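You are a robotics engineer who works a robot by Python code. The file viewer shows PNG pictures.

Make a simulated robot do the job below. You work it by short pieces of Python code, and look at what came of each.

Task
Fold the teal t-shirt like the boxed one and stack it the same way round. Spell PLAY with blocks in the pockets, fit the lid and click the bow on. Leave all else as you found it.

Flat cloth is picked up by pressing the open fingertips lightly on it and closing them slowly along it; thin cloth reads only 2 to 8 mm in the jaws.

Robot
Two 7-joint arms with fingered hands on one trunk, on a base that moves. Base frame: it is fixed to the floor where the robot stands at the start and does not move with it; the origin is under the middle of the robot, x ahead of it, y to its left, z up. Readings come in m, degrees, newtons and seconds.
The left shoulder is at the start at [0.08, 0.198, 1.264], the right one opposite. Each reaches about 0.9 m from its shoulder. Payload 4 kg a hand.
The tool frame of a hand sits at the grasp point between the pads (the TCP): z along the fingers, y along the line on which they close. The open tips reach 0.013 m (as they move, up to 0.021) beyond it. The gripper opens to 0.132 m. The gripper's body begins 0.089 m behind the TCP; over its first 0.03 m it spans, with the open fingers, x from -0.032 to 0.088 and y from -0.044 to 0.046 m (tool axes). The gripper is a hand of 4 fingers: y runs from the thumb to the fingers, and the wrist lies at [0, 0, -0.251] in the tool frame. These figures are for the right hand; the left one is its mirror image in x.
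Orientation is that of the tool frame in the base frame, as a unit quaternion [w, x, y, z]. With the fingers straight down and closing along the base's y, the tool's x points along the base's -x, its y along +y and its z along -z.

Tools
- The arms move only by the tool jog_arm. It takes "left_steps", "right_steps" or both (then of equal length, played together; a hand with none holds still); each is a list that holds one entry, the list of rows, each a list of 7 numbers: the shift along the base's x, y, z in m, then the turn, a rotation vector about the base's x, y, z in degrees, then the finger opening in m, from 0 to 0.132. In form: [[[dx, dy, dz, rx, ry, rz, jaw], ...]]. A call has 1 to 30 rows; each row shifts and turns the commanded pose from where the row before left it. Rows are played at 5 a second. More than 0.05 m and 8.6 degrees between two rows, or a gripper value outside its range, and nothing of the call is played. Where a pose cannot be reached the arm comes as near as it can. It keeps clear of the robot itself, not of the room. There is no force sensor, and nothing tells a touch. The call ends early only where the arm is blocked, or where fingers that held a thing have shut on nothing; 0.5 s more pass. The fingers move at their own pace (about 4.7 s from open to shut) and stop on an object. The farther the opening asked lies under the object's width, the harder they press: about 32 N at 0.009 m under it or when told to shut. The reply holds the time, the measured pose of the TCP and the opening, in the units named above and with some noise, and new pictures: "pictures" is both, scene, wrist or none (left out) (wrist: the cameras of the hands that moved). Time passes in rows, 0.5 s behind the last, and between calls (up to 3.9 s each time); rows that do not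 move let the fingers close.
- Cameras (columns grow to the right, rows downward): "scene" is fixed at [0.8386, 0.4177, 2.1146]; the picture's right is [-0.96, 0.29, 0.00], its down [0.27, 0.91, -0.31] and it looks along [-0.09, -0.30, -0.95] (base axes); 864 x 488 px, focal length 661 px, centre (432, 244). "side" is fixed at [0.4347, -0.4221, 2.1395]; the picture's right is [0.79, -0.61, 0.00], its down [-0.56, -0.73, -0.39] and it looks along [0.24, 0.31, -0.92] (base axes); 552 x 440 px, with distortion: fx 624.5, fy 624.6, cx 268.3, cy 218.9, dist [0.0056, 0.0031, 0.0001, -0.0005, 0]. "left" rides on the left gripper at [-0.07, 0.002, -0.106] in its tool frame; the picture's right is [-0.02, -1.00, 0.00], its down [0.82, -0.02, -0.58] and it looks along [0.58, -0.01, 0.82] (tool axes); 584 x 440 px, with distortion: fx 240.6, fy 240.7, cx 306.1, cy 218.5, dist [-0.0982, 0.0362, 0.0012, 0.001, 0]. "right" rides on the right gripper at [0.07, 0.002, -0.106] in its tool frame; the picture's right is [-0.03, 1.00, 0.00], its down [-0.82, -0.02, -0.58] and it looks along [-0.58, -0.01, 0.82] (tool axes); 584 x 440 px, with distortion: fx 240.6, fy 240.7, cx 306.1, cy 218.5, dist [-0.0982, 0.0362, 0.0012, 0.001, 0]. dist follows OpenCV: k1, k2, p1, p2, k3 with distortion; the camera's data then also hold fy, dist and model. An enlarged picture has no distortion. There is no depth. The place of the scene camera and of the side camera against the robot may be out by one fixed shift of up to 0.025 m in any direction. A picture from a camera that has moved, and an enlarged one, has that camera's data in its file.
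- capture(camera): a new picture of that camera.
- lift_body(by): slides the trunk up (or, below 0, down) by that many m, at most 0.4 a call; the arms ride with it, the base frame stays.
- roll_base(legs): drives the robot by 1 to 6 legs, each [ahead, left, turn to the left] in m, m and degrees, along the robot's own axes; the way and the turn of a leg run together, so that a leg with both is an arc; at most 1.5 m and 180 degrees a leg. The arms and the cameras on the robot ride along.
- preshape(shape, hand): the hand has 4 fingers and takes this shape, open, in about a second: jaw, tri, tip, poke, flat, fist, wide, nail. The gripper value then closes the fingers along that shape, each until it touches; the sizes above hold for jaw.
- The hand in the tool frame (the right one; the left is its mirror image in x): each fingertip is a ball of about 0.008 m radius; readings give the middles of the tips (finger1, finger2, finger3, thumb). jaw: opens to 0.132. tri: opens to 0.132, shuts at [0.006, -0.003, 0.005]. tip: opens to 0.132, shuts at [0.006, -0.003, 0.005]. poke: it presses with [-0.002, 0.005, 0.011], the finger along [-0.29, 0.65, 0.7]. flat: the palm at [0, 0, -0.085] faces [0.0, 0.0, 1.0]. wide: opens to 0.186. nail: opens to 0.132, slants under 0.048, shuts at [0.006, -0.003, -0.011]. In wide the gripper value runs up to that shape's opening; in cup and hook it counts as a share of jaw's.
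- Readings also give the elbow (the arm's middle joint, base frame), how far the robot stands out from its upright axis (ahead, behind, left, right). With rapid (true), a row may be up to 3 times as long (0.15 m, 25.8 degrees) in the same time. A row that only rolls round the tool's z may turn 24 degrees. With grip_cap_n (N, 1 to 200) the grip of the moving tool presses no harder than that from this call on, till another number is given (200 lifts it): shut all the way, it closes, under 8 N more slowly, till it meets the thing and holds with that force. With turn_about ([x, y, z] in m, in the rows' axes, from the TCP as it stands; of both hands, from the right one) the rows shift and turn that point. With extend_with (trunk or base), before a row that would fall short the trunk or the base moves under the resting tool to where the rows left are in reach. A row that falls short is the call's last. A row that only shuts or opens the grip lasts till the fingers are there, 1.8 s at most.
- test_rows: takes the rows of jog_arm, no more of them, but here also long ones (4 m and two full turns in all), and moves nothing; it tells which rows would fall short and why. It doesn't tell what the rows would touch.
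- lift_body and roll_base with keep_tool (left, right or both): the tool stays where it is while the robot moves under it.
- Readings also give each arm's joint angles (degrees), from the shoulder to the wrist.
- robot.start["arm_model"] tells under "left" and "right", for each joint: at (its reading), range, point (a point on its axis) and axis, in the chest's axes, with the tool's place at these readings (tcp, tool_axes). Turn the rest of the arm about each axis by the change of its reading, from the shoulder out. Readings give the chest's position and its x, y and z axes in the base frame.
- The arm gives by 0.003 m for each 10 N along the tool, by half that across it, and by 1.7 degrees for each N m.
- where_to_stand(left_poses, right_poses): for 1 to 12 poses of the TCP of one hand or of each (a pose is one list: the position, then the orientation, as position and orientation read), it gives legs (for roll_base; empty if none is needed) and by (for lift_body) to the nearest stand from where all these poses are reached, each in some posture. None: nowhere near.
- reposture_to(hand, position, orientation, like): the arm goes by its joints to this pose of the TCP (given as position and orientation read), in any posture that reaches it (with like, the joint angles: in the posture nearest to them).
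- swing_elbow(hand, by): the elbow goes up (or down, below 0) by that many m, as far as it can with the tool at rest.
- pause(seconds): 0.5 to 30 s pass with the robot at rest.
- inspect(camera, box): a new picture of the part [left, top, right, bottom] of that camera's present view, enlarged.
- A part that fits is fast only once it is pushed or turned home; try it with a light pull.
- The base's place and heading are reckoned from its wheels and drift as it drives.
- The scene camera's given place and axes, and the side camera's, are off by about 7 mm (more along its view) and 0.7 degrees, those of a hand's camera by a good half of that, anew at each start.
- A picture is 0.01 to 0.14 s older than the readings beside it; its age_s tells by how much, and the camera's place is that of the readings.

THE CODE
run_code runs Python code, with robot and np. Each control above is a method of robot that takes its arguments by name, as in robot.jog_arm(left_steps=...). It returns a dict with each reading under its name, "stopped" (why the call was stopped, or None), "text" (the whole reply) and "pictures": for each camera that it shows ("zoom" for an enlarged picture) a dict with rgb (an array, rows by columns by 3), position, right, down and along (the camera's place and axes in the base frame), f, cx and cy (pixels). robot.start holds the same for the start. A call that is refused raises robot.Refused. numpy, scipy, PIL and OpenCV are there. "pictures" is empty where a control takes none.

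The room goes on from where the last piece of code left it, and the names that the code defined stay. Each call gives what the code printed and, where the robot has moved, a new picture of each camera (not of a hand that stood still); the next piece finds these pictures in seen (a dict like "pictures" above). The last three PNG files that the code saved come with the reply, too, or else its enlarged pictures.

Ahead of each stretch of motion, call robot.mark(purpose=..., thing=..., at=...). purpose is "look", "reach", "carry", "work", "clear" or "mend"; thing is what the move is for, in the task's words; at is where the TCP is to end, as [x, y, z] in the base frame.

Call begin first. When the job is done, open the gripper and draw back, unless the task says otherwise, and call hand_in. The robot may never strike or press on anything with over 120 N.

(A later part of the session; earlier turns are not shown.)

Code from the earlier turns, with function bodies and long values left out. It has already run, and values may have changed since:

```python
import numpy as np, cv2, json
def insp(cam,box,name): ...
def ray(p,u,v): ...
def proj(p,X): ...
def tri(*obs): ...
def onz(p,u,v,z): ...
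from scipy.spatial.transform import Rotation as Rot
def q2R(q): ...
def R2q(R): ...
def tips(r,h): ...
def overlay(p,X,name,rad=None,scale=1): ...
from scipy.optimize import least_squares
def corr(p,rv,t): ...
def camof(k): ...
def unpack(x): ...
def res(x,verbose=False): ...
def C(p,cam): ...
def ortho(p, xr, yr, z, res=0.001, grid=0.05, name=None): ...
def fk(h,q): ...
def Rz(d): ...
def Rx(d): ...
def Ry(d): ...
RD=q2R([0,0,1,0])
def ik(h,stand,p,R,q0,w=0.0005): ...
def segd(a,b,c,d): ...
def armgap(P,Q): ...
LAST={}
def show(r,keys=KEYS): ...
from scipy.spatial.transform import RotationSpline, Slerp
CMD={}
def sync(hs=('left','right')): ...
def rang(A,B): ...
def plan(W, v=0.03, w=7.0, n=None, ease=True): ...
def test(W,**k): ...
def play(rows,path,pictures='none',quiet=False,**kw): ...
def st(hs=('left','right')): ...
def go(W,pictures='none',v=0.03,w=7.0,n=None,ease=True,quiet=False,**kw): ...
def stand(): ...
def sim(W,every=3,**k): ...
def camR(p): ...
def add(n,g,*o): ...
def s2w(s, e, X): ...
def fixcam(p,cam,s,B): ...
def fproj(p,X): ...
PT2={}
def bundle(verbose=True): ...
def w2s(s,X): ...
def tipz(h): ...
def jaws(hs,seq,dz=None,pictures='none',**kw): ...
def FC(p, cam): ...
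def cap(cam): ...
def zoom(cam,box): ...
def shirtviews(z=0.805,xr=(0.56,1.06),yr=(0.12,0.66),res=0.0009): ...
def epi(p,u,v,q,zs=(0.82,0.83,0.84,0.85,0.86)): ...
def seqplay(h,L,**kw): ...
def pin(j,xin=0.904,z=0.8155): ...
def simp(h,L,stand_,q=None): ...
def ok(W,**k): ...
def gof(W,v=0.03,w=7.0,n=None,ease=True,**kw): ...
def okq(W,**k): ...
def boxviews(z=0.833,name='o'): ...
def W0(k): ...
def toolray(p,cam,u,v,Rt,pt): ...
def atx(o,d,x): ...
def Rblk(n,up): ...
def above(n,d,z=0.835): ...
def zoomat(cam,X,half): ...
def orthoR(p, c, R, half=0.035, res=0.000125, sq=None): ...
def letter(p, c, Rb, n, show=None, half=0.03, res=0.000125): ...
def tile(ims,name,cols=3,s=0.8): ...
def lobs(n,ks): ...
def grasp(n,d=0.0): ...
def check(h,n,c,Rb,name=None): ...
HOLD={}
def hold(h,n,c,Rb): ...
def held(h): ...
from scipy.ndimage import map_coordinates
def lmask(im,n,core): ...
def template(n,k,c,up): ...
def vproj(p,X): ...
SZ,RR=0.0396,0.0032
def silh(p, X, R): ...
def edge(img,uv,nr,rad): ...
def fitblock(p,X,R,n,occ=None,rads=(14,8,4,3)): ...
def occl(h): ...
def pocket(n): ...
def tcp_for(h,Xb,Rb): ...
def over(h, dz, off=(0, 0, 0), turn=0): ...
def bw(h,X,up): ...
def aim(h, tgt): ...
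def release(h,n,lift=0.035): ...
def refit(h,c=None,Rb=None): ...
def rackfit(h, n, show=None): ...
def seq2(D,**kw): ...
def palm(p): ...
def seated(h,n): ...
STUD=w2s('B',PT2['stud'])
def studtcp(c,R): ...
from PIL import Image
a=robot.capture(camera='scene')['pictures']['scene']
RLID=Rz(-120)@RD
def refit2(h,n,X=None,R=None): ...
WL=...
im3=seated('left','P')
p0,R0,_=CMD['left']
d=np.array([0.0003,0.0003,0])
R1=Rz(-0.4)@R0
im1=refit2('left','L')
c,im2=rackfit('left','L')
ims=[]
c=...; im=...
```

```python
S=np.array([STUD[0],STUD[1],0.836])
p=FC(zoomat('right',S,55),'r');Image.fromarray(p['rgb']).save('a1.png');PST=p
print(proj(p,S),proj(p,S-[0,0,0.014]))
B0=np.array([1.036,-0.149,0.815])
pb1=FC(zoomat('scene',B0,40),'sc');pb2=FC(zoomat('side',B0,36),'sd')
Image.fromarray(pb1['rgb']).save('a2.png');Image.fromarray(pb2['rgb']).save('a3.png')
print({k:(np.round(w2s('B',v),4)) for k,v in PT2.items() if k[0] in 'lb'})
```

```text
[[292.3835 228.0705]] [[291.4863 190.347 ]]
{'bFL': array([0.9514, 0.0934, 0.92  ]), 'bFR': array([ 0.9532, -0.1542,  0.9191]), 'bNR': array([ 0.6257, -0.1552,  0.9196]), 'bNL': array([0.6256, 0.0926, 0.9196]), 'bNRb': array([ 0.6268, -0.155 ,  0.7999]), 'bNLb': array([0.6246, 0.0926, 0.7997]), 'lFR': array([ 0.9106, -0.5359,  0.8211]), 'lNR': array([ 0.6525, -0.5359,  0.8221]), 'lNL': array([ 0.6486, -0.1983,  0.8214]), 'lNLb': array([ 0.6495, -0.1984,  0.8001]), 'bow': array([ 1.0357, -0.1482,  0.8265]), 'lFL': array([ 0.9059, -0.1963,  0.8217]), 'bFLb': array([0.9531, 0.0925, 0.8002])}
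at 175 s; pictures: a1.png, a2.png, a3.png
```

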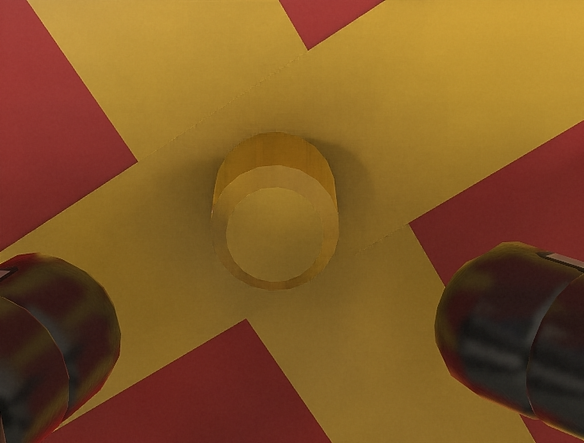

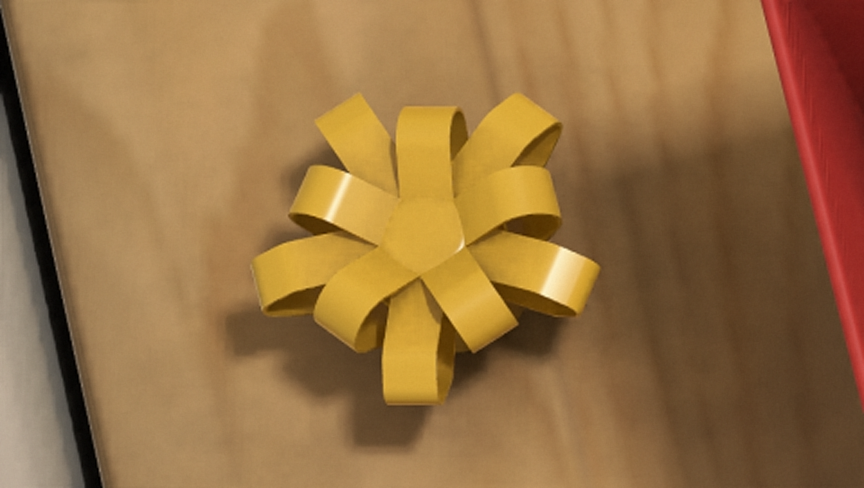

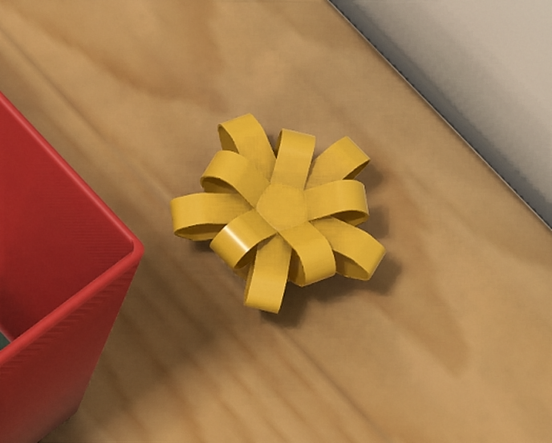

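```python
cs=[(307.5,48.5),(137,161),(246,319.5),(409,224)]
for z in(0.821,0.822,0.823):
    Q=np.array([onz(PST,u,v,z) for u,v in cs]);print(z,Q.mean(0),np.linalg.norm(Q-np.roll(Q,1,0),axis=1))
Q=np.array([onz(PST,u,v,0.822) for u,v in cs]);C=Q.mean(0)
for z in(0.833,0.835,0.836,0.837,0.839): print(z,onz(PST,277,235,z),np.linalg.norm(onz(PST,227,235,z)-onz(PST,327,235,z)),np.linalg.norm(onz(PST,211,226,z-0.0015)-onz(PST,339,226,z-0.0015)))
print(tips(LAST,'right'))
```

```text
0.821 [ 0.7777 -0.3667  0.821 ] [0.0266 0.0264 0.0265 0.0263]
0.822 [ 0.7779 -0.3664  0.822 ] [0.0265 0.0262 0.0264 0.0262]
0.823 [ 0.7781 -0.3661  0.823 ] [0.0263 0.026  0.0262 0.026 ]
0.833 [ 0.7773 -0.368   0.833 ] 0.012660355069904676 0.016294306385818167
0.835 [ 0.7776 -0.3673  0.835 ] 0.01249469202276088 0.016083164547225342
0.836 [ 0.7778 -0.367   0.836 ] 0.012411860499188953 0.015977593627928863
0.837 [ 0.778  -0.3667  0.837 ] 0.012329028975617122 0.01587202270863245
0.839 [ 0.7784 -0.366   0.839 ] 0.012163365928473327 0.015660880870039657
[[ 0.8009 -0.3793  0.8682]
 [ 0.7826 -0.411   0.8674]
 [ 0.7411 -0.3871  0.8676]
 [ 0.7588 -0.355   0.867 ]]
at 175 s; pictures: none, as the robot has not moved
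```

```python
ST=np.array([0.7779,-0.3666,0.8309])
ps=studtcp(ST,RLID)+[0,0.0005,0]
pl,Rl,_=CMD['left']
Wd={'left':[(pl+[0.02,0.06,0.008],Rl,0.054),(pl+[0.055,0.19,0.012],Rl,0.054),([0.745,0.28,0.96],Rl,0.054)],
    'right':[(ps+[0,0,0.026],RLID,0.032),(ps+[0,0,0.010],RLID,0.031),(ps,RLID,0.030)]}
print(okq(Wd,v=0.04));sim(Wd,v=0.04)
robot.mark(purpose='reach',thing='lid',at=ps.round(3).tolist())
r=gof(Wd,v=0.04)
p=FC(zoomat('right',ST,60),'r');PST=p
im=p['rgb'].copy()
for t in tips(LAST,'right'):
    u,v=vproj(p,t[None])[0];cv2.circle(im,(int(u),int(v)),int(0.008/np.dot(t-p['position'],p['along'])*p['f']),(0,255,255),1)
a=np.linspace(0,2*np.pi,40)
for z,rr in((0.822,0.008),(0.836,0.0062)):
    for u,v in vproj(p,np.c_[ST[0]+rr*np.cos(a),ST[1]+rr*np.sin(a),z+0*a]): cv2.circle(im,(int(u),int(v)),1,(255,0,255),-1)
Image.fromarray(im).save('a1.png');print(tips(LAST,'right'),ST)
```

```text
(9, "(row 7: the arm would meet the robot's body; short by 0.031 m and 0.0 degre")
0 l [-39. -51.  81.  79. 125. 149. -21.] e0.000/0.0 elb[0.47 0.19 1.13] r [ 31. -28.  55.  77. 132. 132. 132.] e0.000/0.0 elb[ 0.51 -0.23  1.08] gap 0.181
3 l [-21. -60.  89.  79. 124. 148. -39.] e0.000/0.0 elb[0.45 0.19 1.15] r [ 31. -27.  53.  77. 134. 129. 134.] e0.000/0.0 elb[ 0.5  -0.23  1.08] gap 0.254
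6 l [  4. -60.  94.  72. 122. 147. -64.] e0.000/0.0 elb[0.45 0.18 1.16] r [ 31. -26.  50.  77. 136. 126. 135.] e0.000/0.0 elb[ 0.5  -0.23  1.07] gap 0.242
9 l [ 19. -51.  94.  63. 120. 148. -81.] e0.000/0.0 elb[0.49 0.18 1.16] r [ 31. -26.  49.  77. 137. 124. 137.] e0.000/0.0 elb[ 0.5  -0.23  1.07] gap 0.214
left hand would fall short: row 7, 8, 9 (row 7: the arm would meet the robot's body; short by 0.031 m and 0.0 degrees; the last pose is in reach with the trunk moved by 0.05 m; with extend_with the robot looks for a place from which the rows are in reach)
Traceback (most recent call last):
  File "code117", line 8, in <module>
    r=gof(Wd,v=0.04)
  File "code55", line 11, in gof
    if not ok(W,v=v,w=w,n=n,ease=ease): raise RuntimeError('not in reach')
                                        ^^^^^^^^^^^^^^^^^^^^^^^^^^^^^^^^^^
RuntimeError: not in reach
at 175 s; pictures: scene, side
```

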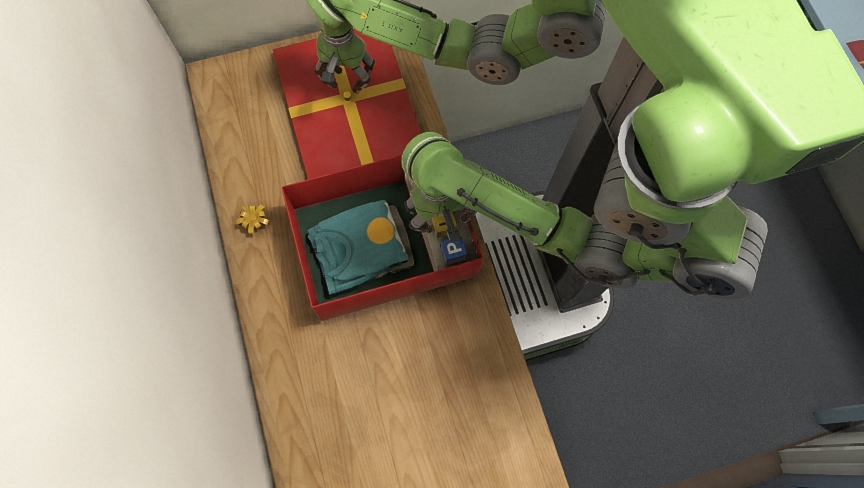

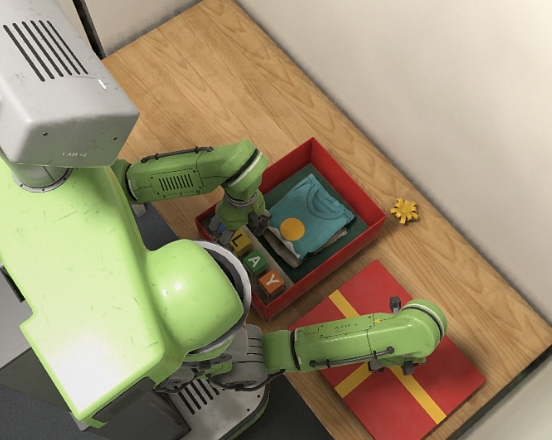

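```python
opts={}
for nm,(e,lx,ly) in {'a':([0.80,0.28,0.95],0,0),'b':([0.80,0.27,0.94],-20,0),'c':([0.82,0.27,0.94],-25,0),'d':([0.84,0.28,0.95],0,0),'e':([0.80,0.27,0.94],-30,0)}.items():
    Re=Ry(ly)@Rx(lx)@Rz(90)@RD
    sl=Slerp([0,1],Rot.from_matrix([Rl,Re]))
    L=[(pl+[0.045,0.05,0.008],sl(0.2).as_matrix(),0.06),([e[0]-0.015,0.17,0.957],sl(0.65).as_matrix(),0.06),(e,Re,0.06)]
    opts[nm]=L;print(nm,Re[:,2].round(2),okq({'left':L,'right':Wd['right']},v=0.04))
sim({'left':opts['b']},v=0.04)
```

```text
a [ 0.  0. -1.] (10, 'OK')
b [ 0.   -0.34 -0.94] (9, 'OK')
c [ 0.   -0.42 -0.91] (10, 'OK')
d [ 0.  0. -1.] (10, 'OK')
e [ 0.   -0.5  -0.87] (9, 'OK')
0 l [-39. -51.  81.  79. 125. 149. -21.] e0.000/0.0 elb[0.47 0.19 1.13] gap 0.181
3 l [-18. -52.  84.  77. 130. 146. -39.] e0.000/0.0 elb[0.47 0.18 1.14] gap 0.260
6 l [ 10. -45.  87.  65. 137. 145. -64.] e0.000/0.0 elb[0.5  0.18 1.14] gap 0.229
9 l [ 28. -33.  84.  51. 141. 145. -81.] e0.000/0.0 elb[0.53 0.21 1.15] gap 0.202
at 175 s; pictures: scene, side
```

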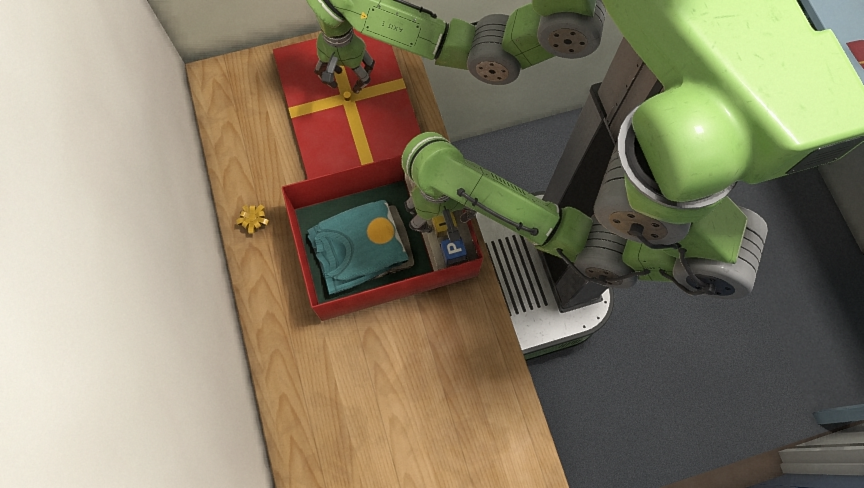

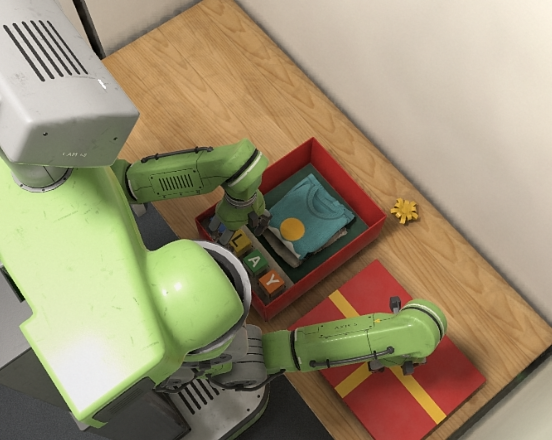

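```python
e=[0.80,0.32,0.93];Re=Rx(-25)@Rz(90)@RD
sl=Slerp([0,1],Rot.from_matrix([Rl,Re]))
L=[(pl+[0.045,0.05,0.008],sl(0.15).as_matrix(),0.07),([0.785,0.19,0.957],sl(0.6).as_matrix(),0.10),(e,Re,0.125)]
Wd={'left':L,'right':Wd['right']}
print(okq(Wd,v=0.04))
robot.mark(purpose='reach',thing='lid',at=ps.round(3).tolist())
r=gof(Wd,v=0.04)
def studview(S,zt=0.822):
    p=FC(zoomat('right',S,60),'r')
    im=p['rgb'].copy()
    for t in tips(LAST,'right'):
        u,v=vproj(p,t[None])[0];cv2.circle(im,(int(u),int(v)),int(0.008/np.dot(t-p['position'],p['along'])*p['f']),(0,255,255),1)
    a=np.linspace(0,2*np.pi,40)
    for z,rr in((zt,0.008),(zt+0.014,0.0062)):
        for u,v in vproj(p,np.c_[S[0]+rr*np.cos(a),S[1]+rr*np.sin(a),z+0*a]): cv2.circle(im,(int(u),int(v)),1,(255,0,255),-1)
    return p,im
PST,im=studview(ST)
Image.fromarray(im).save('a1.png');print(tips(LAST,'right'),ST)
```

```text
(11, "(row 6: the arm would meet the robot's body; short by 0.006 m and 0.0 degre")
left hand would fall short: row 6 (row 6: the arm would meet the robot's body; short by 0.006 m and 0.0 degrees; another posture of the arm reaches the last pose; with extend_with the robot looks for a place from which the rows are in reach)
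Traceback (most recent call last):
  File "code119", line 7, in <module>
    r=gof(Wd,v=0.04)
  File "code55", line 11, in gof
    if not ok(W,v=v,w=w,n=n,ease=ease): raise RuntimeError('not in reach')
                                        ^^^^^^^^^^^^^^^^^^^^^^^^^^^^^^^^^^
RuntimeError: not in reach
at 175 s; pictures: scene, side
```

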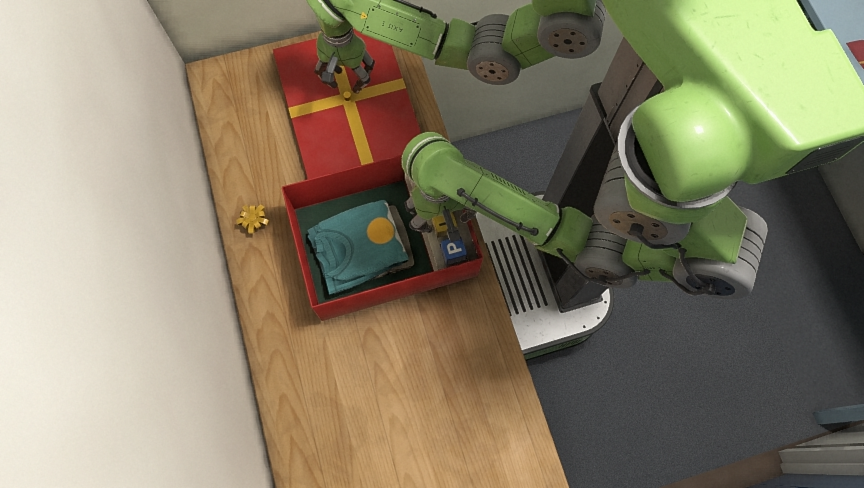

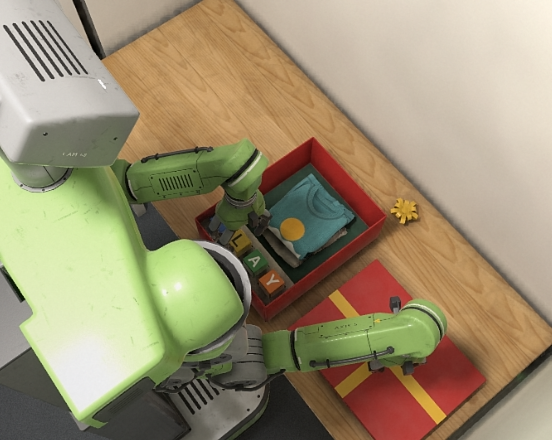

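```python
e=[0.83,0.32,0.93];Re=Rx(-25)@Rz(90)@RD
sl=Slerp([0,1],Rot.from_matrix([Rl,Re]))
L=[(pl+[0.065,0.04,0.008],sl(0.15).as_matrix(),0.07),([0.825,0.18,0.957],sl(0.6).as_matrix(),0.10),(e,Re,0.125)]
Wd={'left':L,'right':Wd['right']}
print(okq(Wd,v=0.04))
robot.mark(purpose='reach',thing='lid',at=ps.round(3).tolist())
r=gof(Wd,v=0.04)
def studview(S,zt=0.822):
    p=FC(zoomat('right',S,60),'r')
    im=p['rgb'].copy()
    for t in tips(LAST,'right'):
        u,v=vproj(p,t[None])[0];cv2.circle(im,(int(u),int(v)),int(0.008/np.dot(t-p['position'],p['along'])*p['f']),(0,255,255),1)
    a=np.linspace(0,2*np.pi,40)
    for z,rr in((zt,0.008),(zt+0.014,0.0062)):
        for u,v in vproj(p,np.c_[S[0]+rr*np.cos(a),S[1]+rr*np.sin(a),z+0*a]): cv2.circle(im,(int(u),int(v)),1,(255,0,255),-1)
    return p,im
PST,im=studview(ST)
Image.fromarray(im).save('a1.png');print(tips(LAST,'right'),ST)
```

```text
(12, 'OK')
t 178.7 left [0.8306 0.3198 0.9292] err mm [ 0.6 -0.2 -0.8] deg 0.4 w 0.1249 q [34.8, -14.7, 75.6, 36.2, 145.0, 144.0, -86.4] elb [0.578, 0.251, 1.155]
t 178.7 right [ 0.7686 -0.3818  0.8365] err mm [-0.3 -0.1  0.6] deg 0.0 w 0.0294 q [30.6, -25.3, 47.7, 76.9, 137.3, 123.2, 136.9] elb [0.502, -0.227, 1.075]
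[[ 0.7972 -0.3776  0.8323]
 [ 0.7789 -0.4086  0.8306]
 [ 0.7398 -0.3861  0.8322]
 [ 0.7568 -0.3536  0.8307]] [ 0.7779 -0.3666  0.8309]
at 179 s; pictures: scene, right, left, side, a1.png
```

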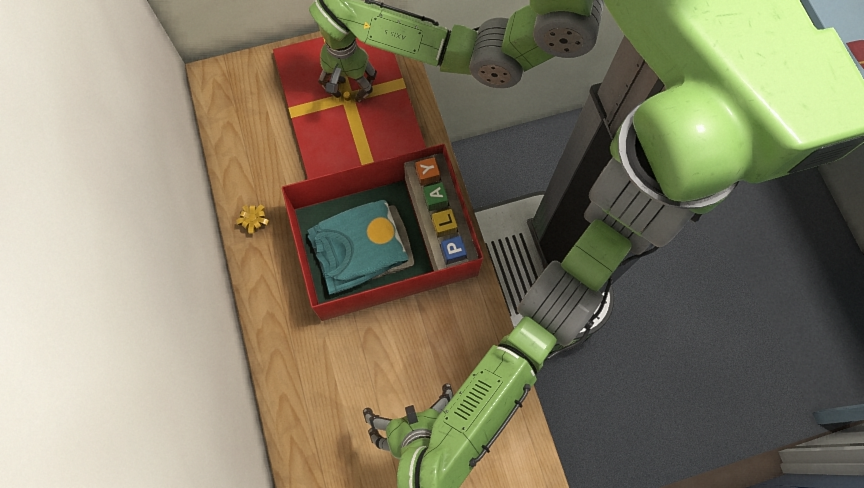

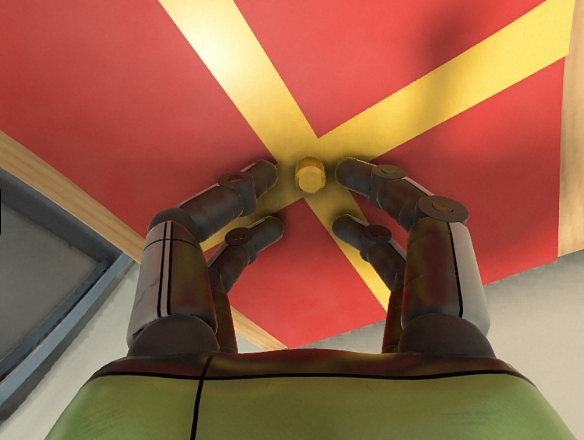

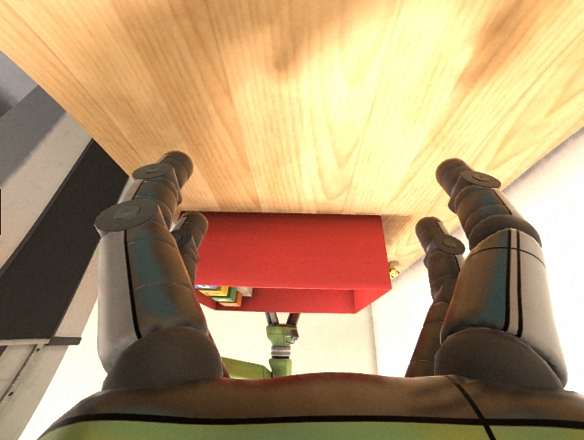

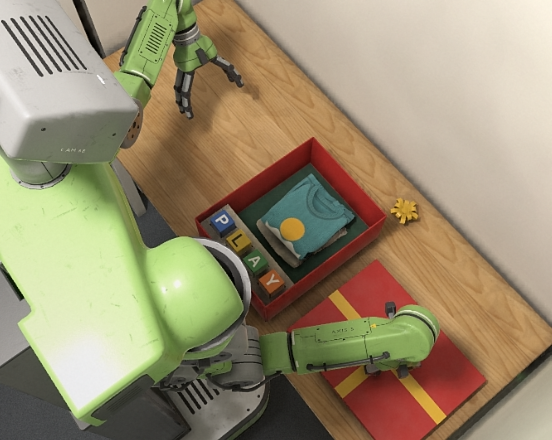

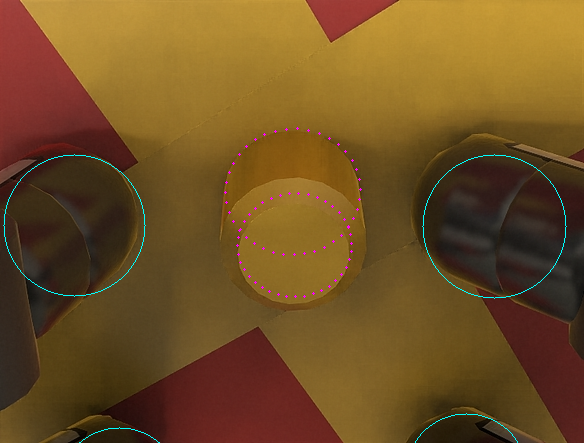

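```python
p=FC(zoom('right',[245,130,375,228]),'r');PST=p
g=(255*(p['rgb']/255.)**0.55).astype(np.uint8)
im=cv2.resize(g,None,fx=2,fy=2,interpolation=cv2.INTER_CUBIC)
Image.fromarray(im).save('a1.png')
print(vproj(p,tips(LAST,'right'))*2, vproj(p,ST[None])*2,p['f'],LAST['right_fingertips'])
```

```text
[[957.5024 425.6883]
 [904.6674 882.673 ]
 [265.8206 909.4659]
 [182.0957 423.4615]] [[587.8815 425.6352]] 1059.1 [[0.0179, 0.0227, 0.0042], [-0.0181, 0.0223, 0.0059], [-0.0181, -0.0228, 0.0043], [0.0185, -0.0243, 0.0058]]
at 179 s; pictures: a1.png
```

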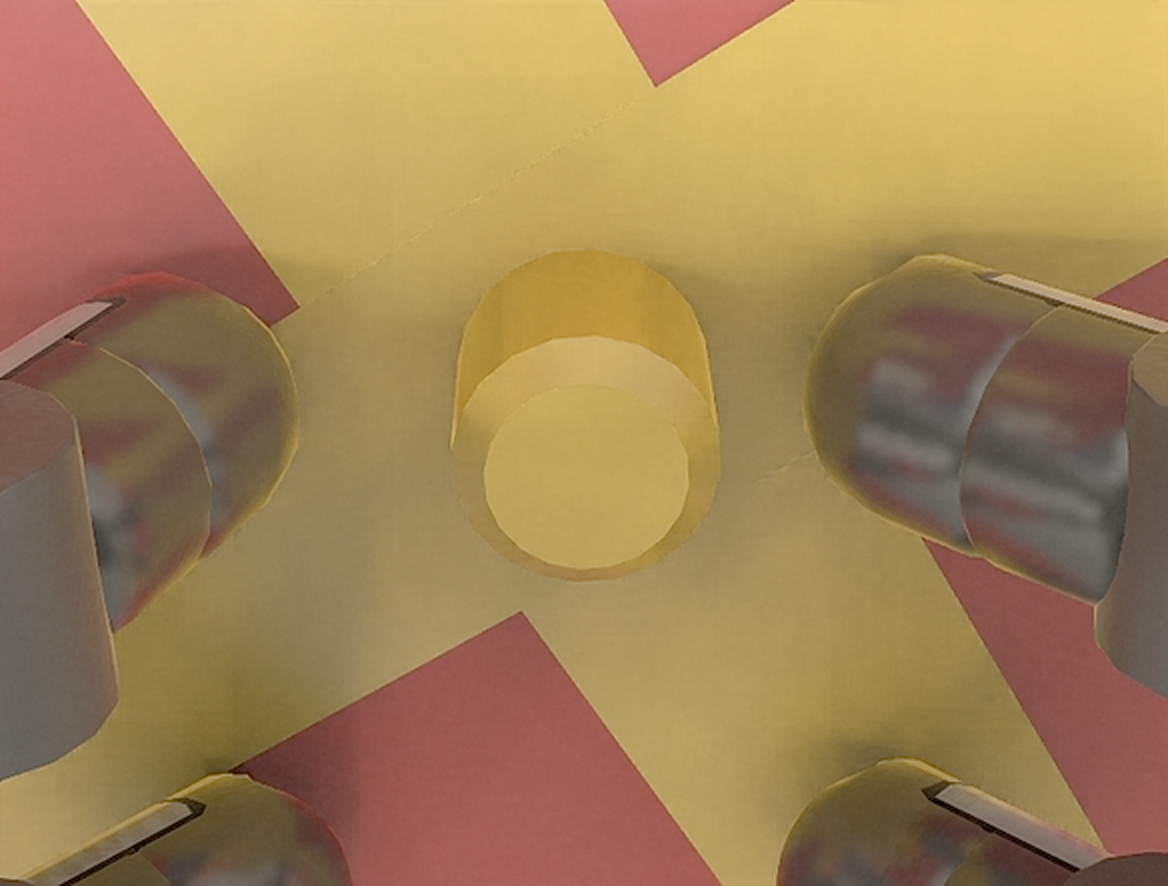

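```python
p0=CMD['right'][0]+np.array([0.0010,-0.0022,-0.0005])
r=seqplay('right',[(p0,None,0.027),(None,None,0.024),(None,None,0.0)],grip_cap_n=15)
print(LAST['right_fingertips'])
p=FC(zoom('right',[245,130,375,228]),'r');PST=p
g=(255*(p['rgb']/255.)**0.55).astype(np.uint8)
im=cv2.resize(g,None,fx=2,fy=2,interpolation=cv2.INTER_CUBIC)
Image.fromarray(im).save('a1.png')
print(vproj(p,tips(LAST,'right'))*2, vproj(p,ST[None])*2)
```

```text
t 181.1 right [ 0.7694 -0.3836  0.8355] err mm [-0.5  0.3  0.1] deg 0.0 w 0.0123 q [30.8, -24.8, 47.5, 76.5, 137.4, 123.0, 136.8] elb [0.503, -0.228, 1.074]
[[0.018, 0.0104, 0.0033], [-0.0179, 0.005, 0.0038], [-0.0174, -0.0047, 0.0031], [0.0182, -0.0154, 0.0046]]
[[753.367  434.2337]
 [660.1941 902.3443]
 [521.3214 905.5397]
 [325.6848 431.4638]] [[560.603  414.3731]]
at 181 s; pictures: scene, right, side, a1.png
```

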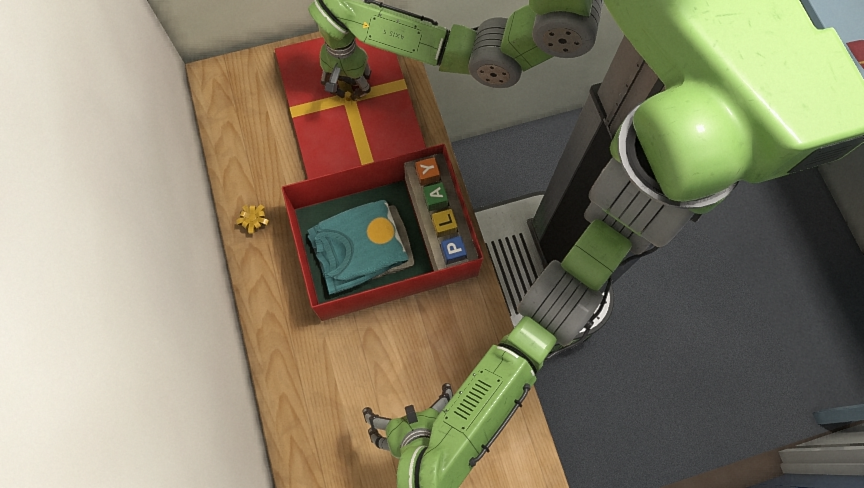

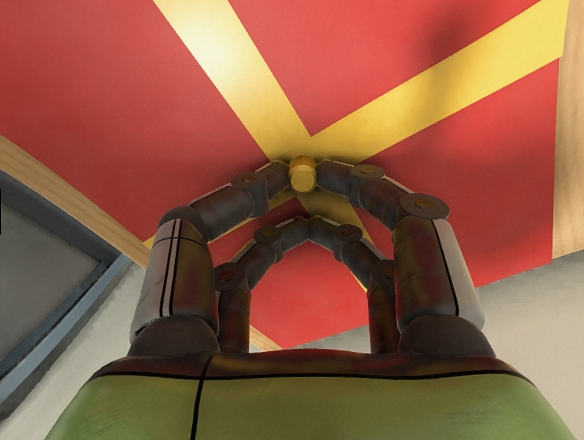

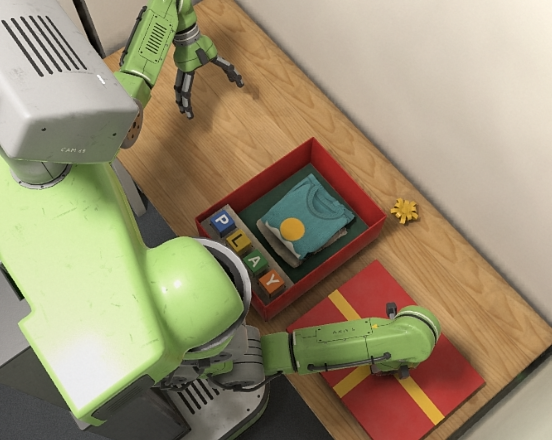

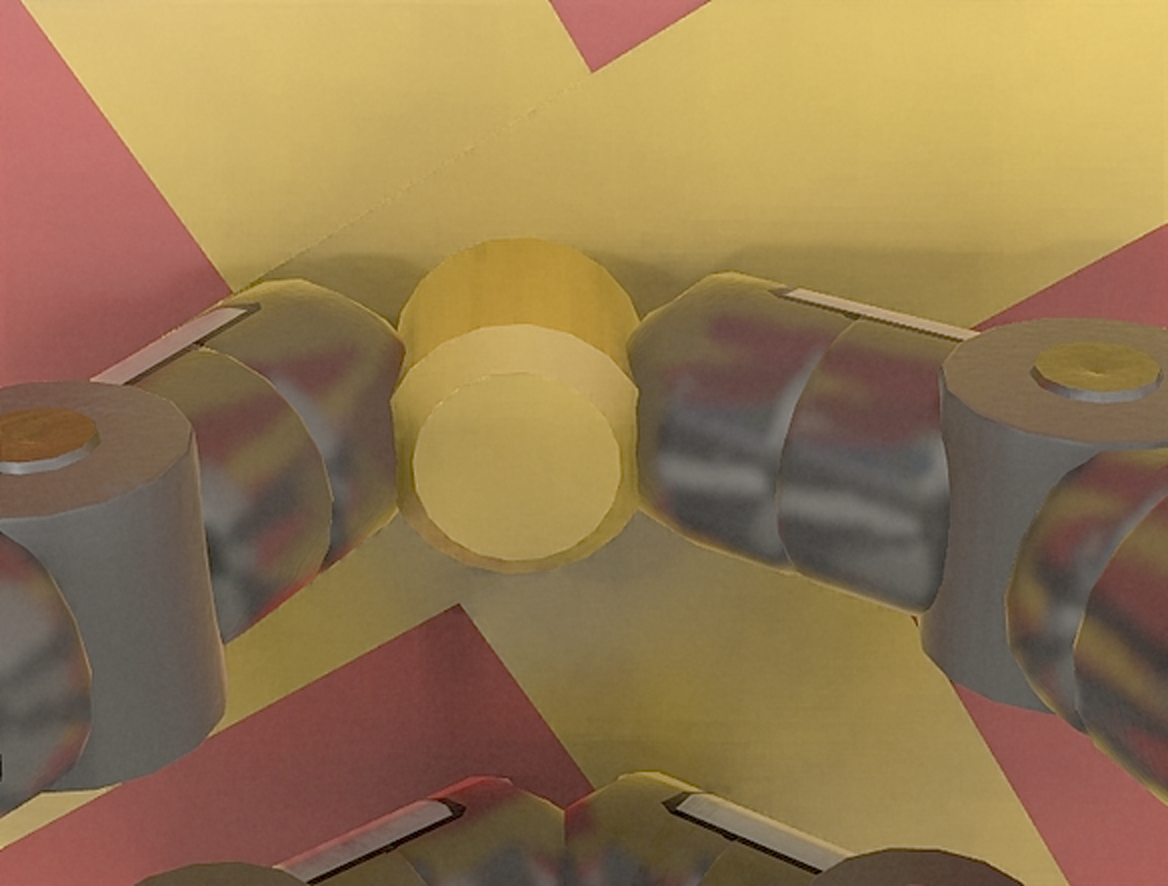

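```python
def redness(rgb):
    x=rgb.astype(np.float32)+6;return (x[...,0]-x[...,1])/(x[...,0]+x[...,1])
def cub_edges(o,a,b,h,n=40,rr=0.001,tops=False):
    # silhouette edges of a cuboid (origin: middle of its top) seen from o; returns points, tangents, outward hints
    H=np.array([a/2,b/2,h/2]);c0=np.array([0,0,-h/2]);P=[];T=[];O=[]
    for ax in range(3):
        i,j=[k for k in range(3) if k!=ax]
        for si in(-1,1):
            for sj in(-1,1):
                fi=si*(o[i]-c0[i])>H[i];fj=sj*(o[j]-c0[j])>H[j]
                if fi!=fj:
                    m=max(3,int(n*H[ax]/0.16))
                    for t in np.linspace(-0.93,0.93,m):
                        c=c0.copy();c[ax]+=t*H[ax];c[i]+=si*(H[i]-rr);c[j]+=sj*(H[j]-rr);e=np.eye(3)[ax]
                        nn=np.cross(c-o,e);nn/=np.linalg.norm(nn)
                        if nn[i]*si+nn[j]*sj<0: nn=-nn
                        P.append(c+nn*rr);T.append(e);O.append(nn)
    return np.array(P),np.array(T),np.array(O)
def rib_edges(a,b,w=0.0263,n=14):
    P=[];T=[];O=[]
    for ax,Lh in((0,a/2),(1,b/2)):
        for s in(-1,1):
            for sd in(-1,1):
                for t in np.linspace(0.02,Lh-0.006,n):
                    c=np.zeros(3);c[ax]=s*t;c[1-ax]=sd*w/2;P.append(c);T.append(np.eye(3)[ax]);O.append(-sd*np.eye(3)[1-ax])
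    return np.array(P),np.array(T),np.array(O)
def pose6(x): return np.array(x[:3]),Rz(x[5])@Ry(x[4])@Rx(x[3])
def redscan(p,X,R,P,T,O,rad,kind):
    W_=X+P@R.T;dep=(W_-p['position'])@p['along']
    uv=vproj(p,W_);t=vproj(p,W_+1e-3*T@R.T)-uv;t/=np.linalg.norm(t,axis=1)[:,None];nr=np.c_[-t[:,1],t[:,0]]
    sg=np.sign(((vproj(p,W_+1e-3*O@R.T)-uv)*nr).sum(1));nr*=sg[:,None]
    H_,Wd_=p['rgb'].shape[:2]
    if '_r' not in p:
        p['_f']=cv2.GaussianBlur(p['rgb'].astype(np.float32),(0,0),0.7);p['_r']=redness(p['_f'])
    s=np.arange(-rad-3,rad+3.01,0.25);Q=uv[:,None]+nr[:,None]*s[None,:,None]
    V=np.stack([map_coordinates(p['_f'][...,c],[Q[...,1],Q[...,0]],order=1,mode='nearest') for c in range(3)],-1)
    Rd=redness(V);k=10
    G=Rd[:,:-2*k]-Rd[:,2*k:];i=G.argmax(1)+k;ar=np.arange(len(P))
    a_=V[ar,i-k];b_=V[ar,i+k];ra=redness(a_);rb=redness(b_)
    good=(ra>0.3)&(ra-rb>0.15)&(rb>0.035)&(dep>0.02)&(uv[:,0]>4)&(uv[:,0]<Wd_-5)&(uv[:,1]>4)&(uv[:,1]<H_-5)
    yel=(b_[:,2]/np.maximum(b_[:,1],1))<0.62
    if kind=='rib': good&=(b_[:,2]/np.maximum(b_[:,1],1))<0.8
    so=np.zeros(len(P))
    for m in np.where(good)[0]:
        d=b_[m]-a_[m];w=np.clip((V[m,i[m]-k:i[m]+k+1]-a_[m])@d/(d@d),0,1);so[m]=s[i[m]+k]-0.25*(w.sum()-0.5)
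    return uv+nr*so[:,None],nr,good,dep/p['f']
def fitcub(ps,x0,dims,free,rib=False,rads=(14,8,4,3),sil=True,freed=()):
    x=np.r_[x0,dims].astype(float);idx=list(free)+[6+k for k in freed];sc=np.array([1e-3]*3+[0.3]*3+[1e-3]*3)
    def model(p,x):
        X,R=pose6(x);o=R.T@(p['position']-X);out=[]
        if sil: out.append(('sil',)+cub_edges(o,*x[6:9]))
        if rib and o[2]>0.05: out.append(('rib',)+rib_edges(x[6],x[7]))
        return out
    for rad in rads:
        X,R=pose6(x);obs=[]
        for p in ps:
            for kind,P,T,O in model(p,x):
                tg,nr,g,mm=redscan(p,X,R,P,T,O,rad,kind);Hh=np.array([x[6]/2,x[7]/2,x[8]])
                obs.append((p,P[g]/Hh if kind=='sil' else P[g],kind,tg[g],nr[g],mm[g]))
        def f(z):
            y=x.copy();y[idx]=z;X,R=pose6(y);Hh=np.array([y[6]/2,y[7]/2,y[8]])
            return np.concatenate([((vproj(p,X+(P*Hh if kind=='sil' else P)@R.T)-tg)*nr).sum(1)*mm*1000 for p,P,kind,tg,nr,mm in obs if len(P)])
        s=least_squares(f,x[idx],loss='soft_l1',f_scale=0.25,x_scale=sc[idx]);x[idx]=s.x
    X,R=pose6(x);ims=[]
    for p in ps:
        im=p['rgb'].copy()
        for q,P,kind,tg,nr,mm in obs:
            if q is p and len(P):
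                Hh=np.array([x[6]/2,x[7]/2,x[8]])
                for u,v in vproj(p,X+(P*Hh if kind=='sil' else P)@R.T): cv2.circle(im,(int(round(u)),int(round(v))),1,(0,255,255),-1)
        ims.append(im)
    return x,float(np.median(np.abs(s.fun))),len(s.fun),ims
def boxpics():
    return [FC(zoom('scene',[255,120,515,330]),'sc'),FC(zoom('side',[175,120,405,330]),'sd')]
PB=boxpics()
bx0=[0.7895,-0.031,0.9196,0,0,0]
x,e,n,ims=fitcub(PB,bx0,[0.327,0.248,0.119],[0,1,2,5],freed=(0,1,2));print('both',x,e,n);BOX=x
for p in PB:
    y,e,n,_=fitcub([p],x[:6],x[6:],[0,1,5],rads=(4,3));print(y,e,n)
PLc=FC(zoom('left',[180,170,420,350]),'l')
y,e,n,i2=fitcub([PLc],x[:6],x[6:],[0,1,2,5],rads=(14,8,4,3));print('left',y,e,n)
Image.fromarray(ims[0]).save('a1.png');Image.fromarray(ims[1]).save('a2.png');Image.fromarray(i2[0]).save('a3.png')
```

```text
both [ 0.7893 -0.0302  0.9205  0.      0.      0.2375  0.3278  0.2481  0.1172] 0.32087356347705287 200
[ 0.7897 -0.0309  0.9205  0.      0.      0.2549  0.3278  0.2481  0.1172] 0.4252161412225709 103
[ 0.7888 -0.0301  0.9205  0.      0.      0.1752  0.3278  0.2481  0.1172] 0.12760161550036248 96
left [ 0.7884 -0.0263  0.9196  0.      0.      0.2317  0.3278  0.2481  0.1172] 0.20476219534524087 135
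at 181 s; pictures: a1.png, a2.png, a3.png
```

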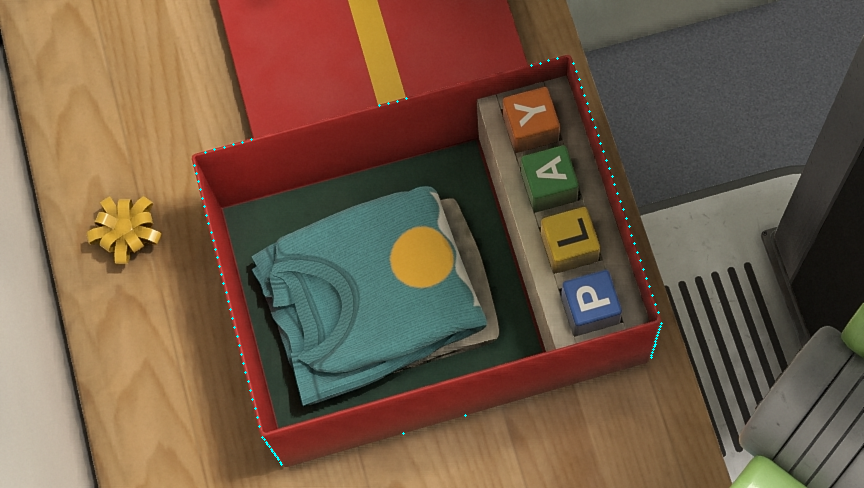

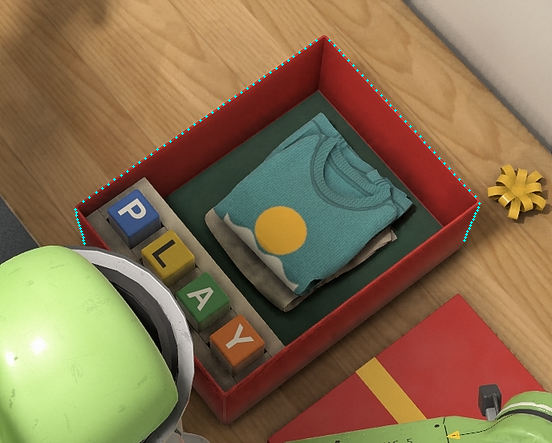

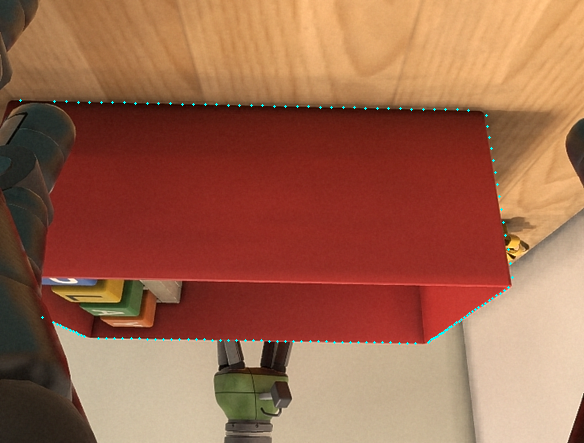

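```python
def undist(p):
    # whole hand picture without distortion
    K=np.array([[p['f'],0,p['cx']],[0,p.get('fy',p['f']),p['cy']],[0,0,1.]]);s=2
    K2=np.array([[p['f']*s*0.9,0,p['cx']*s],[0,p['f']*s*0.9,p['cy']*s],[0,0,1.]])
    mx,my=cv2.initUndistortRectifyMap(K,np.array(p['dist'],float),None,K2,(584*s,440*s),cv2.CV_32FC1)
    q={k:v for k,v in p.items() if k not in('dist','fy')};q['rgb']=cv2.remap(p['rgb'],mx,my,cv2.INTER_CUBIC);q['f']=K2[0,0];q['cx']=K2[0,2];q['cy']=K2[1,2];return q
PLd=[FC(zoom('scene',[225,0,465,195]),'sc'),FC(zoom('side',[270,240,510,440]),'sd')]
lx0=[0.776,-0.3655,0.822,0,0,-89.3]
x,e,n,ims=fitcub(PLd,lx0,[0.338,0.258,0.0215],[0,1,2,5],rib=True,freed=(0,1));print('both',x,e,n);LID0=x
PR=[FC(zoom('right',[0,0,300,226]),'r'),FC(zoom('right',[284,0,584,226]),'r'),FC(zoom('right',[170,170,420,360]),'r'),FC(zoom('right',[384,150,584,300]),'r')]
y,e,n,i2=fitcub(PR,x[:6],x[6:],[0,1,2,3,4,5],rib=True,rads=(20,14,8,4,3));print('right',y,e,n)
y2,e,n,i2=fitcub(PR,y[:6],x[6:],[0,1,2,3,4,5],rib=True,rads=(8,4,3),freed=(0,));print('right',y2,e,n)
Image.fromarray(ims[0]).save('a1.png');Image.fromarray(ims[1]).save('a2.png')
Image.fromarray(np.vstack([np.hstack([cv2.resize(i,(584,440)) for i in i2[:2]]),np.hstack([cv2.resize(i,(584,440)) for i in i2[2:]])])).save('a3.png')
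```

```text
both [  0.7776  -0.365    0.8231   0.       0.     -90.1887   0.3382   0.2578   0.0215] 0.322145608820634 319
right [  0.7756  -0.3652   0.8223   0.0057   0.1467 -90.1743   0.3382   0.2578   0.0215] 0.09152872113925198 110
right [  0.7756  -0.3652   0.8223  -0.0008   0.1356 -90.169    0.337    0.2578   0.0215] 0.08623668653970344 109
at 181 s; pictures: a1.png, a2.png, a3.png
```

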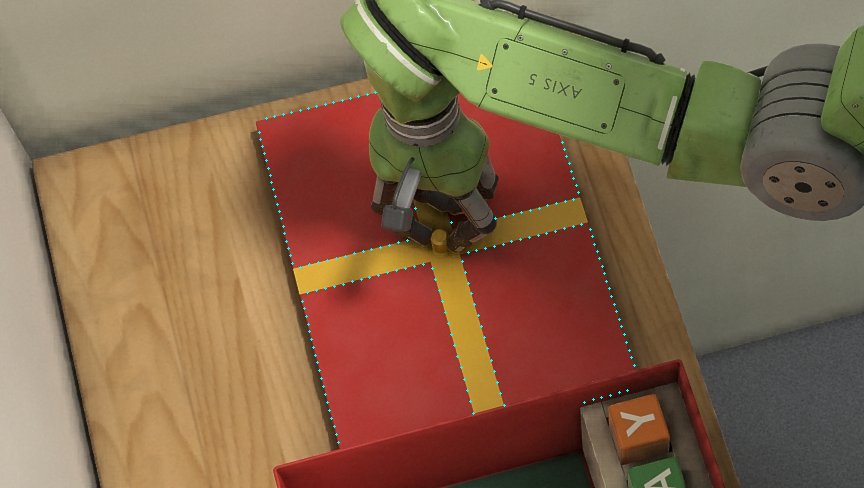

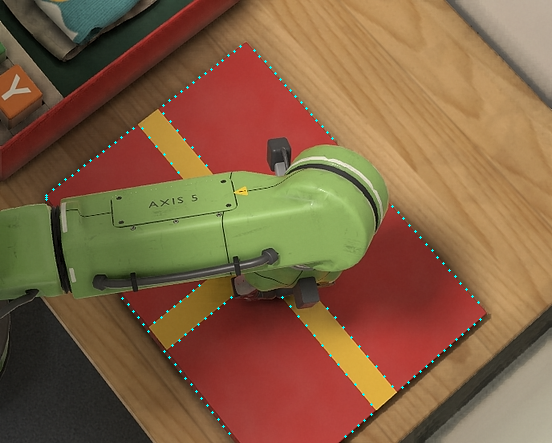

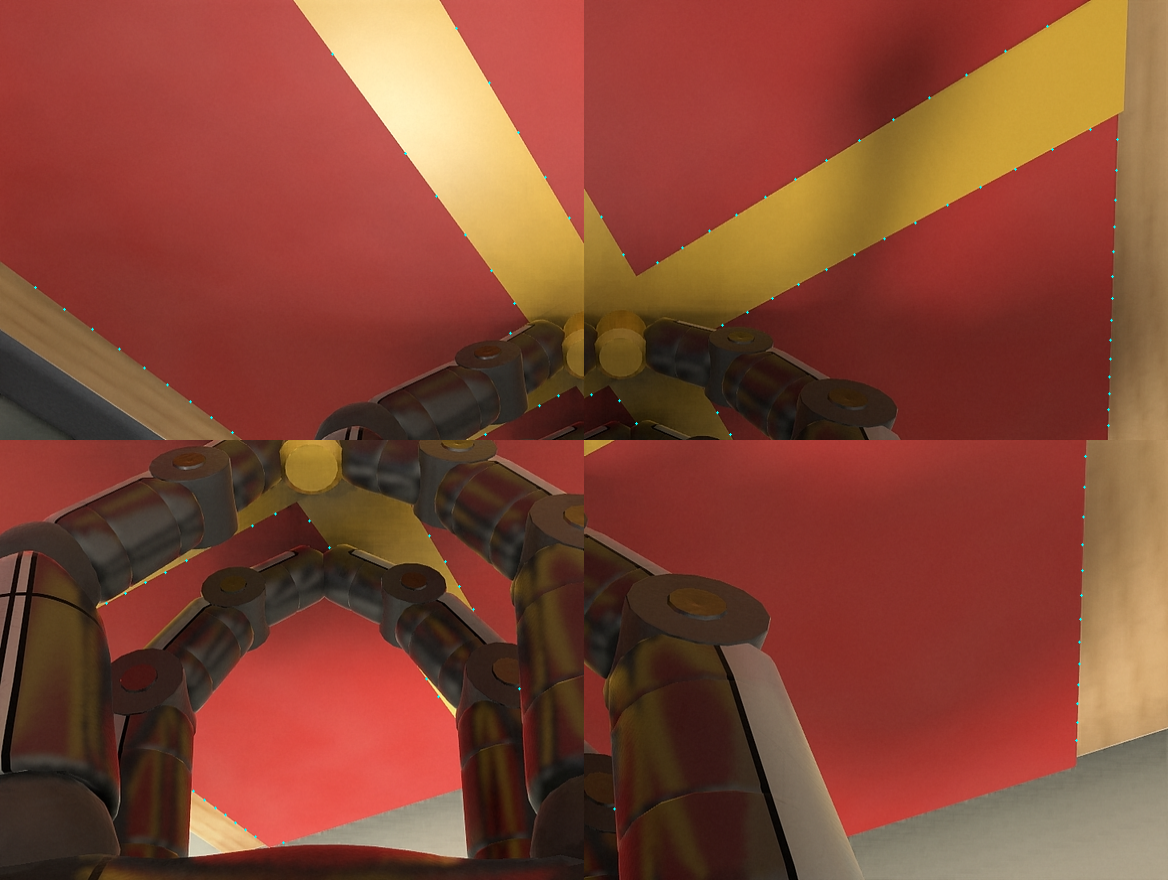

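```python
LD=np.array([0.3378,0.2578,0.0215])
def sethold(x):
    X,R=pose6(x);Rt=q2R(LAST['right_orientation']);HOLD['right']=('lid',Rt.T@(X-np.array(LAST['right_position'])),Rt.T@R)
sethold(y)
def lw(X,yaw): p,R=tcp_for('right',np.array(X,float),Rz(yaw));return (p,R,0)
WLID={'right':[lw([0.776,-0.365,0.86],-90.2),lw([0.778,-0.357,0.945],-90),lw([0.783,-0.315,0.969],-83),lw([0.788,-0.21,0.97],-52),lw([0.7893,-0.09,0.968],-14),lw([0.7893,-0.0305,0.955],0.2)]}
print(okq(WLID,v=0.028,w=6));sim(WLID,v=0.028,w=6)
def lidpics(): return [FC(zoom('right',b),'r') for b in([0,0,300,226],[284,0,584,226],[170,170,420,360],[384,150,584,300])]
def lidhand(rads=(25,14,8,4,3)):
    X,R=held('right');a=Rot.from_matrix(R).as_euler('ZYX',degrees=True)
    y,e,n,ims=fitcub(lidpics(),[*X,a[2],a[1],a[0]],LD,[0,1,2,3,4,5],rib=True,rads=rads);print('hand cam',y[:6],'res %.2f'%e,n)
    sethold(y);print('in hand',HOLD['right'][1],np.degrees(Rot.from_matrix(HOLD['right'][2]@H0.T).as_rotvec()))
    return y,np.vstack([np.hstack([cv2.resize(i,(584,440)) for i in ims[:2]]),np.hstack([cv2.resize(i,(584,440)) for i in ims[2:]])])
H0=HOLD['right'][2].copy();print(HOLD['right'][1])
```

```text
(23, 'OK')
0 r [ 31. -25.  47.  76. 137. 123. 137.] e0.000/0.0 elb[ 0.51 -0.23  1.07] gap 0.226
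3 r [ 31. -30.  59.  77. 129. 135. 129.] e0.000/0.0 elb[ 0.51 -0.23  1.09] gap 0.221
6 r [ 28. -37.  79.  72. 119. 149. 119.] e0.000/0.0 elb[ 0.51 -0.23  1.13] gap 0.218
9 r [ 17. -43.  84.  73. 117. 151. 115.] e0.000/0.0 elb[ 0.5  -0.22  1.14] gap 0.239
12 r [  6. -45.  86.  73. 118. 150. 109.] e0.000/0.0 elb[ 0.5  -0.22  1.15] gap 0.255
15 r [ -4. -44.  87.  71. 119. 149. 104.] e0.000/0.0 elb[ 0.5  -0.21  1.15] gap 0.263
18 r [-13. -41.  87.  66. 120. 147.  97.] e0.000/0.0 elb[ 0.52 -0.2   1.15] gap 0.263
21 r [-24. -34.  85.  61. 122. 145.  93.] e0.000/0.0 elb[ 0.53 -0.19  1.15] gap 0.251
23 r [-28. -30.  82.  58. 124. 142.  92.] e0.000/0.0 elb[ 0.54 -0.18  1.15] gap 0.241
[ 0.019  -0.0038  0.0132]
at 181 s; pictures: scene, side
```

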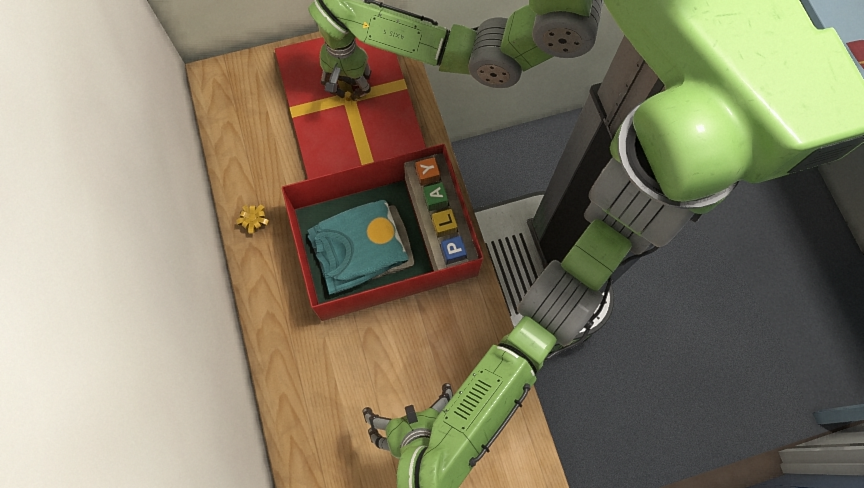

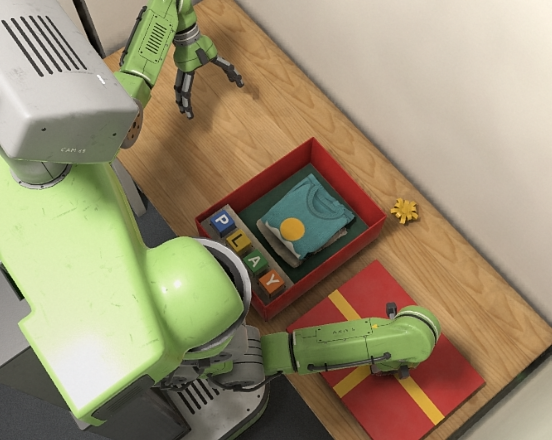

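```python
robot.mark(purpose='carry',thing='lid',at=WLID['right'][-1][0].round(3).tolist())
p0=CMD['right'][0].copy()
r=seqplay('right',[(p0+[0,0,0.004],None,0),(p0+[0,0,0.012],None,0),(p0+[0,0,0.022],None,0),(p0+[0,0,0.030],None,0)])
print(LAST['right_fingertips'])
y,im=lidhand();Image.fromarray(im).save('a1.png')
```

```text
t 182.5 right [ 0.7692 -0.3838  0.8659] err mm [-0.7  0.1  0.5] deg 0.0 w 0.0123 q [30.8, -26.9, 52.5, 77.9, 133.1, 129.8, 132.6] elb [0.505, -0.229, 1.082]
[[0.018, 0.0104, 0.0033], [-0.0179, 0.005, 0.0038], [-0.0174, -0.0047, 0.0031], [0.0182, -0.0154, 0.0046]]
hand cam [  0.7755  -0.3655   0.8522   0.34     0.2807 -90.3975] res 0.09 101
in hand [ 0.019  -0.0037  0.0137] [-0.2239  0.2821  0.2244]
at 182 s; pictures: scene, right, side, a1.png
```

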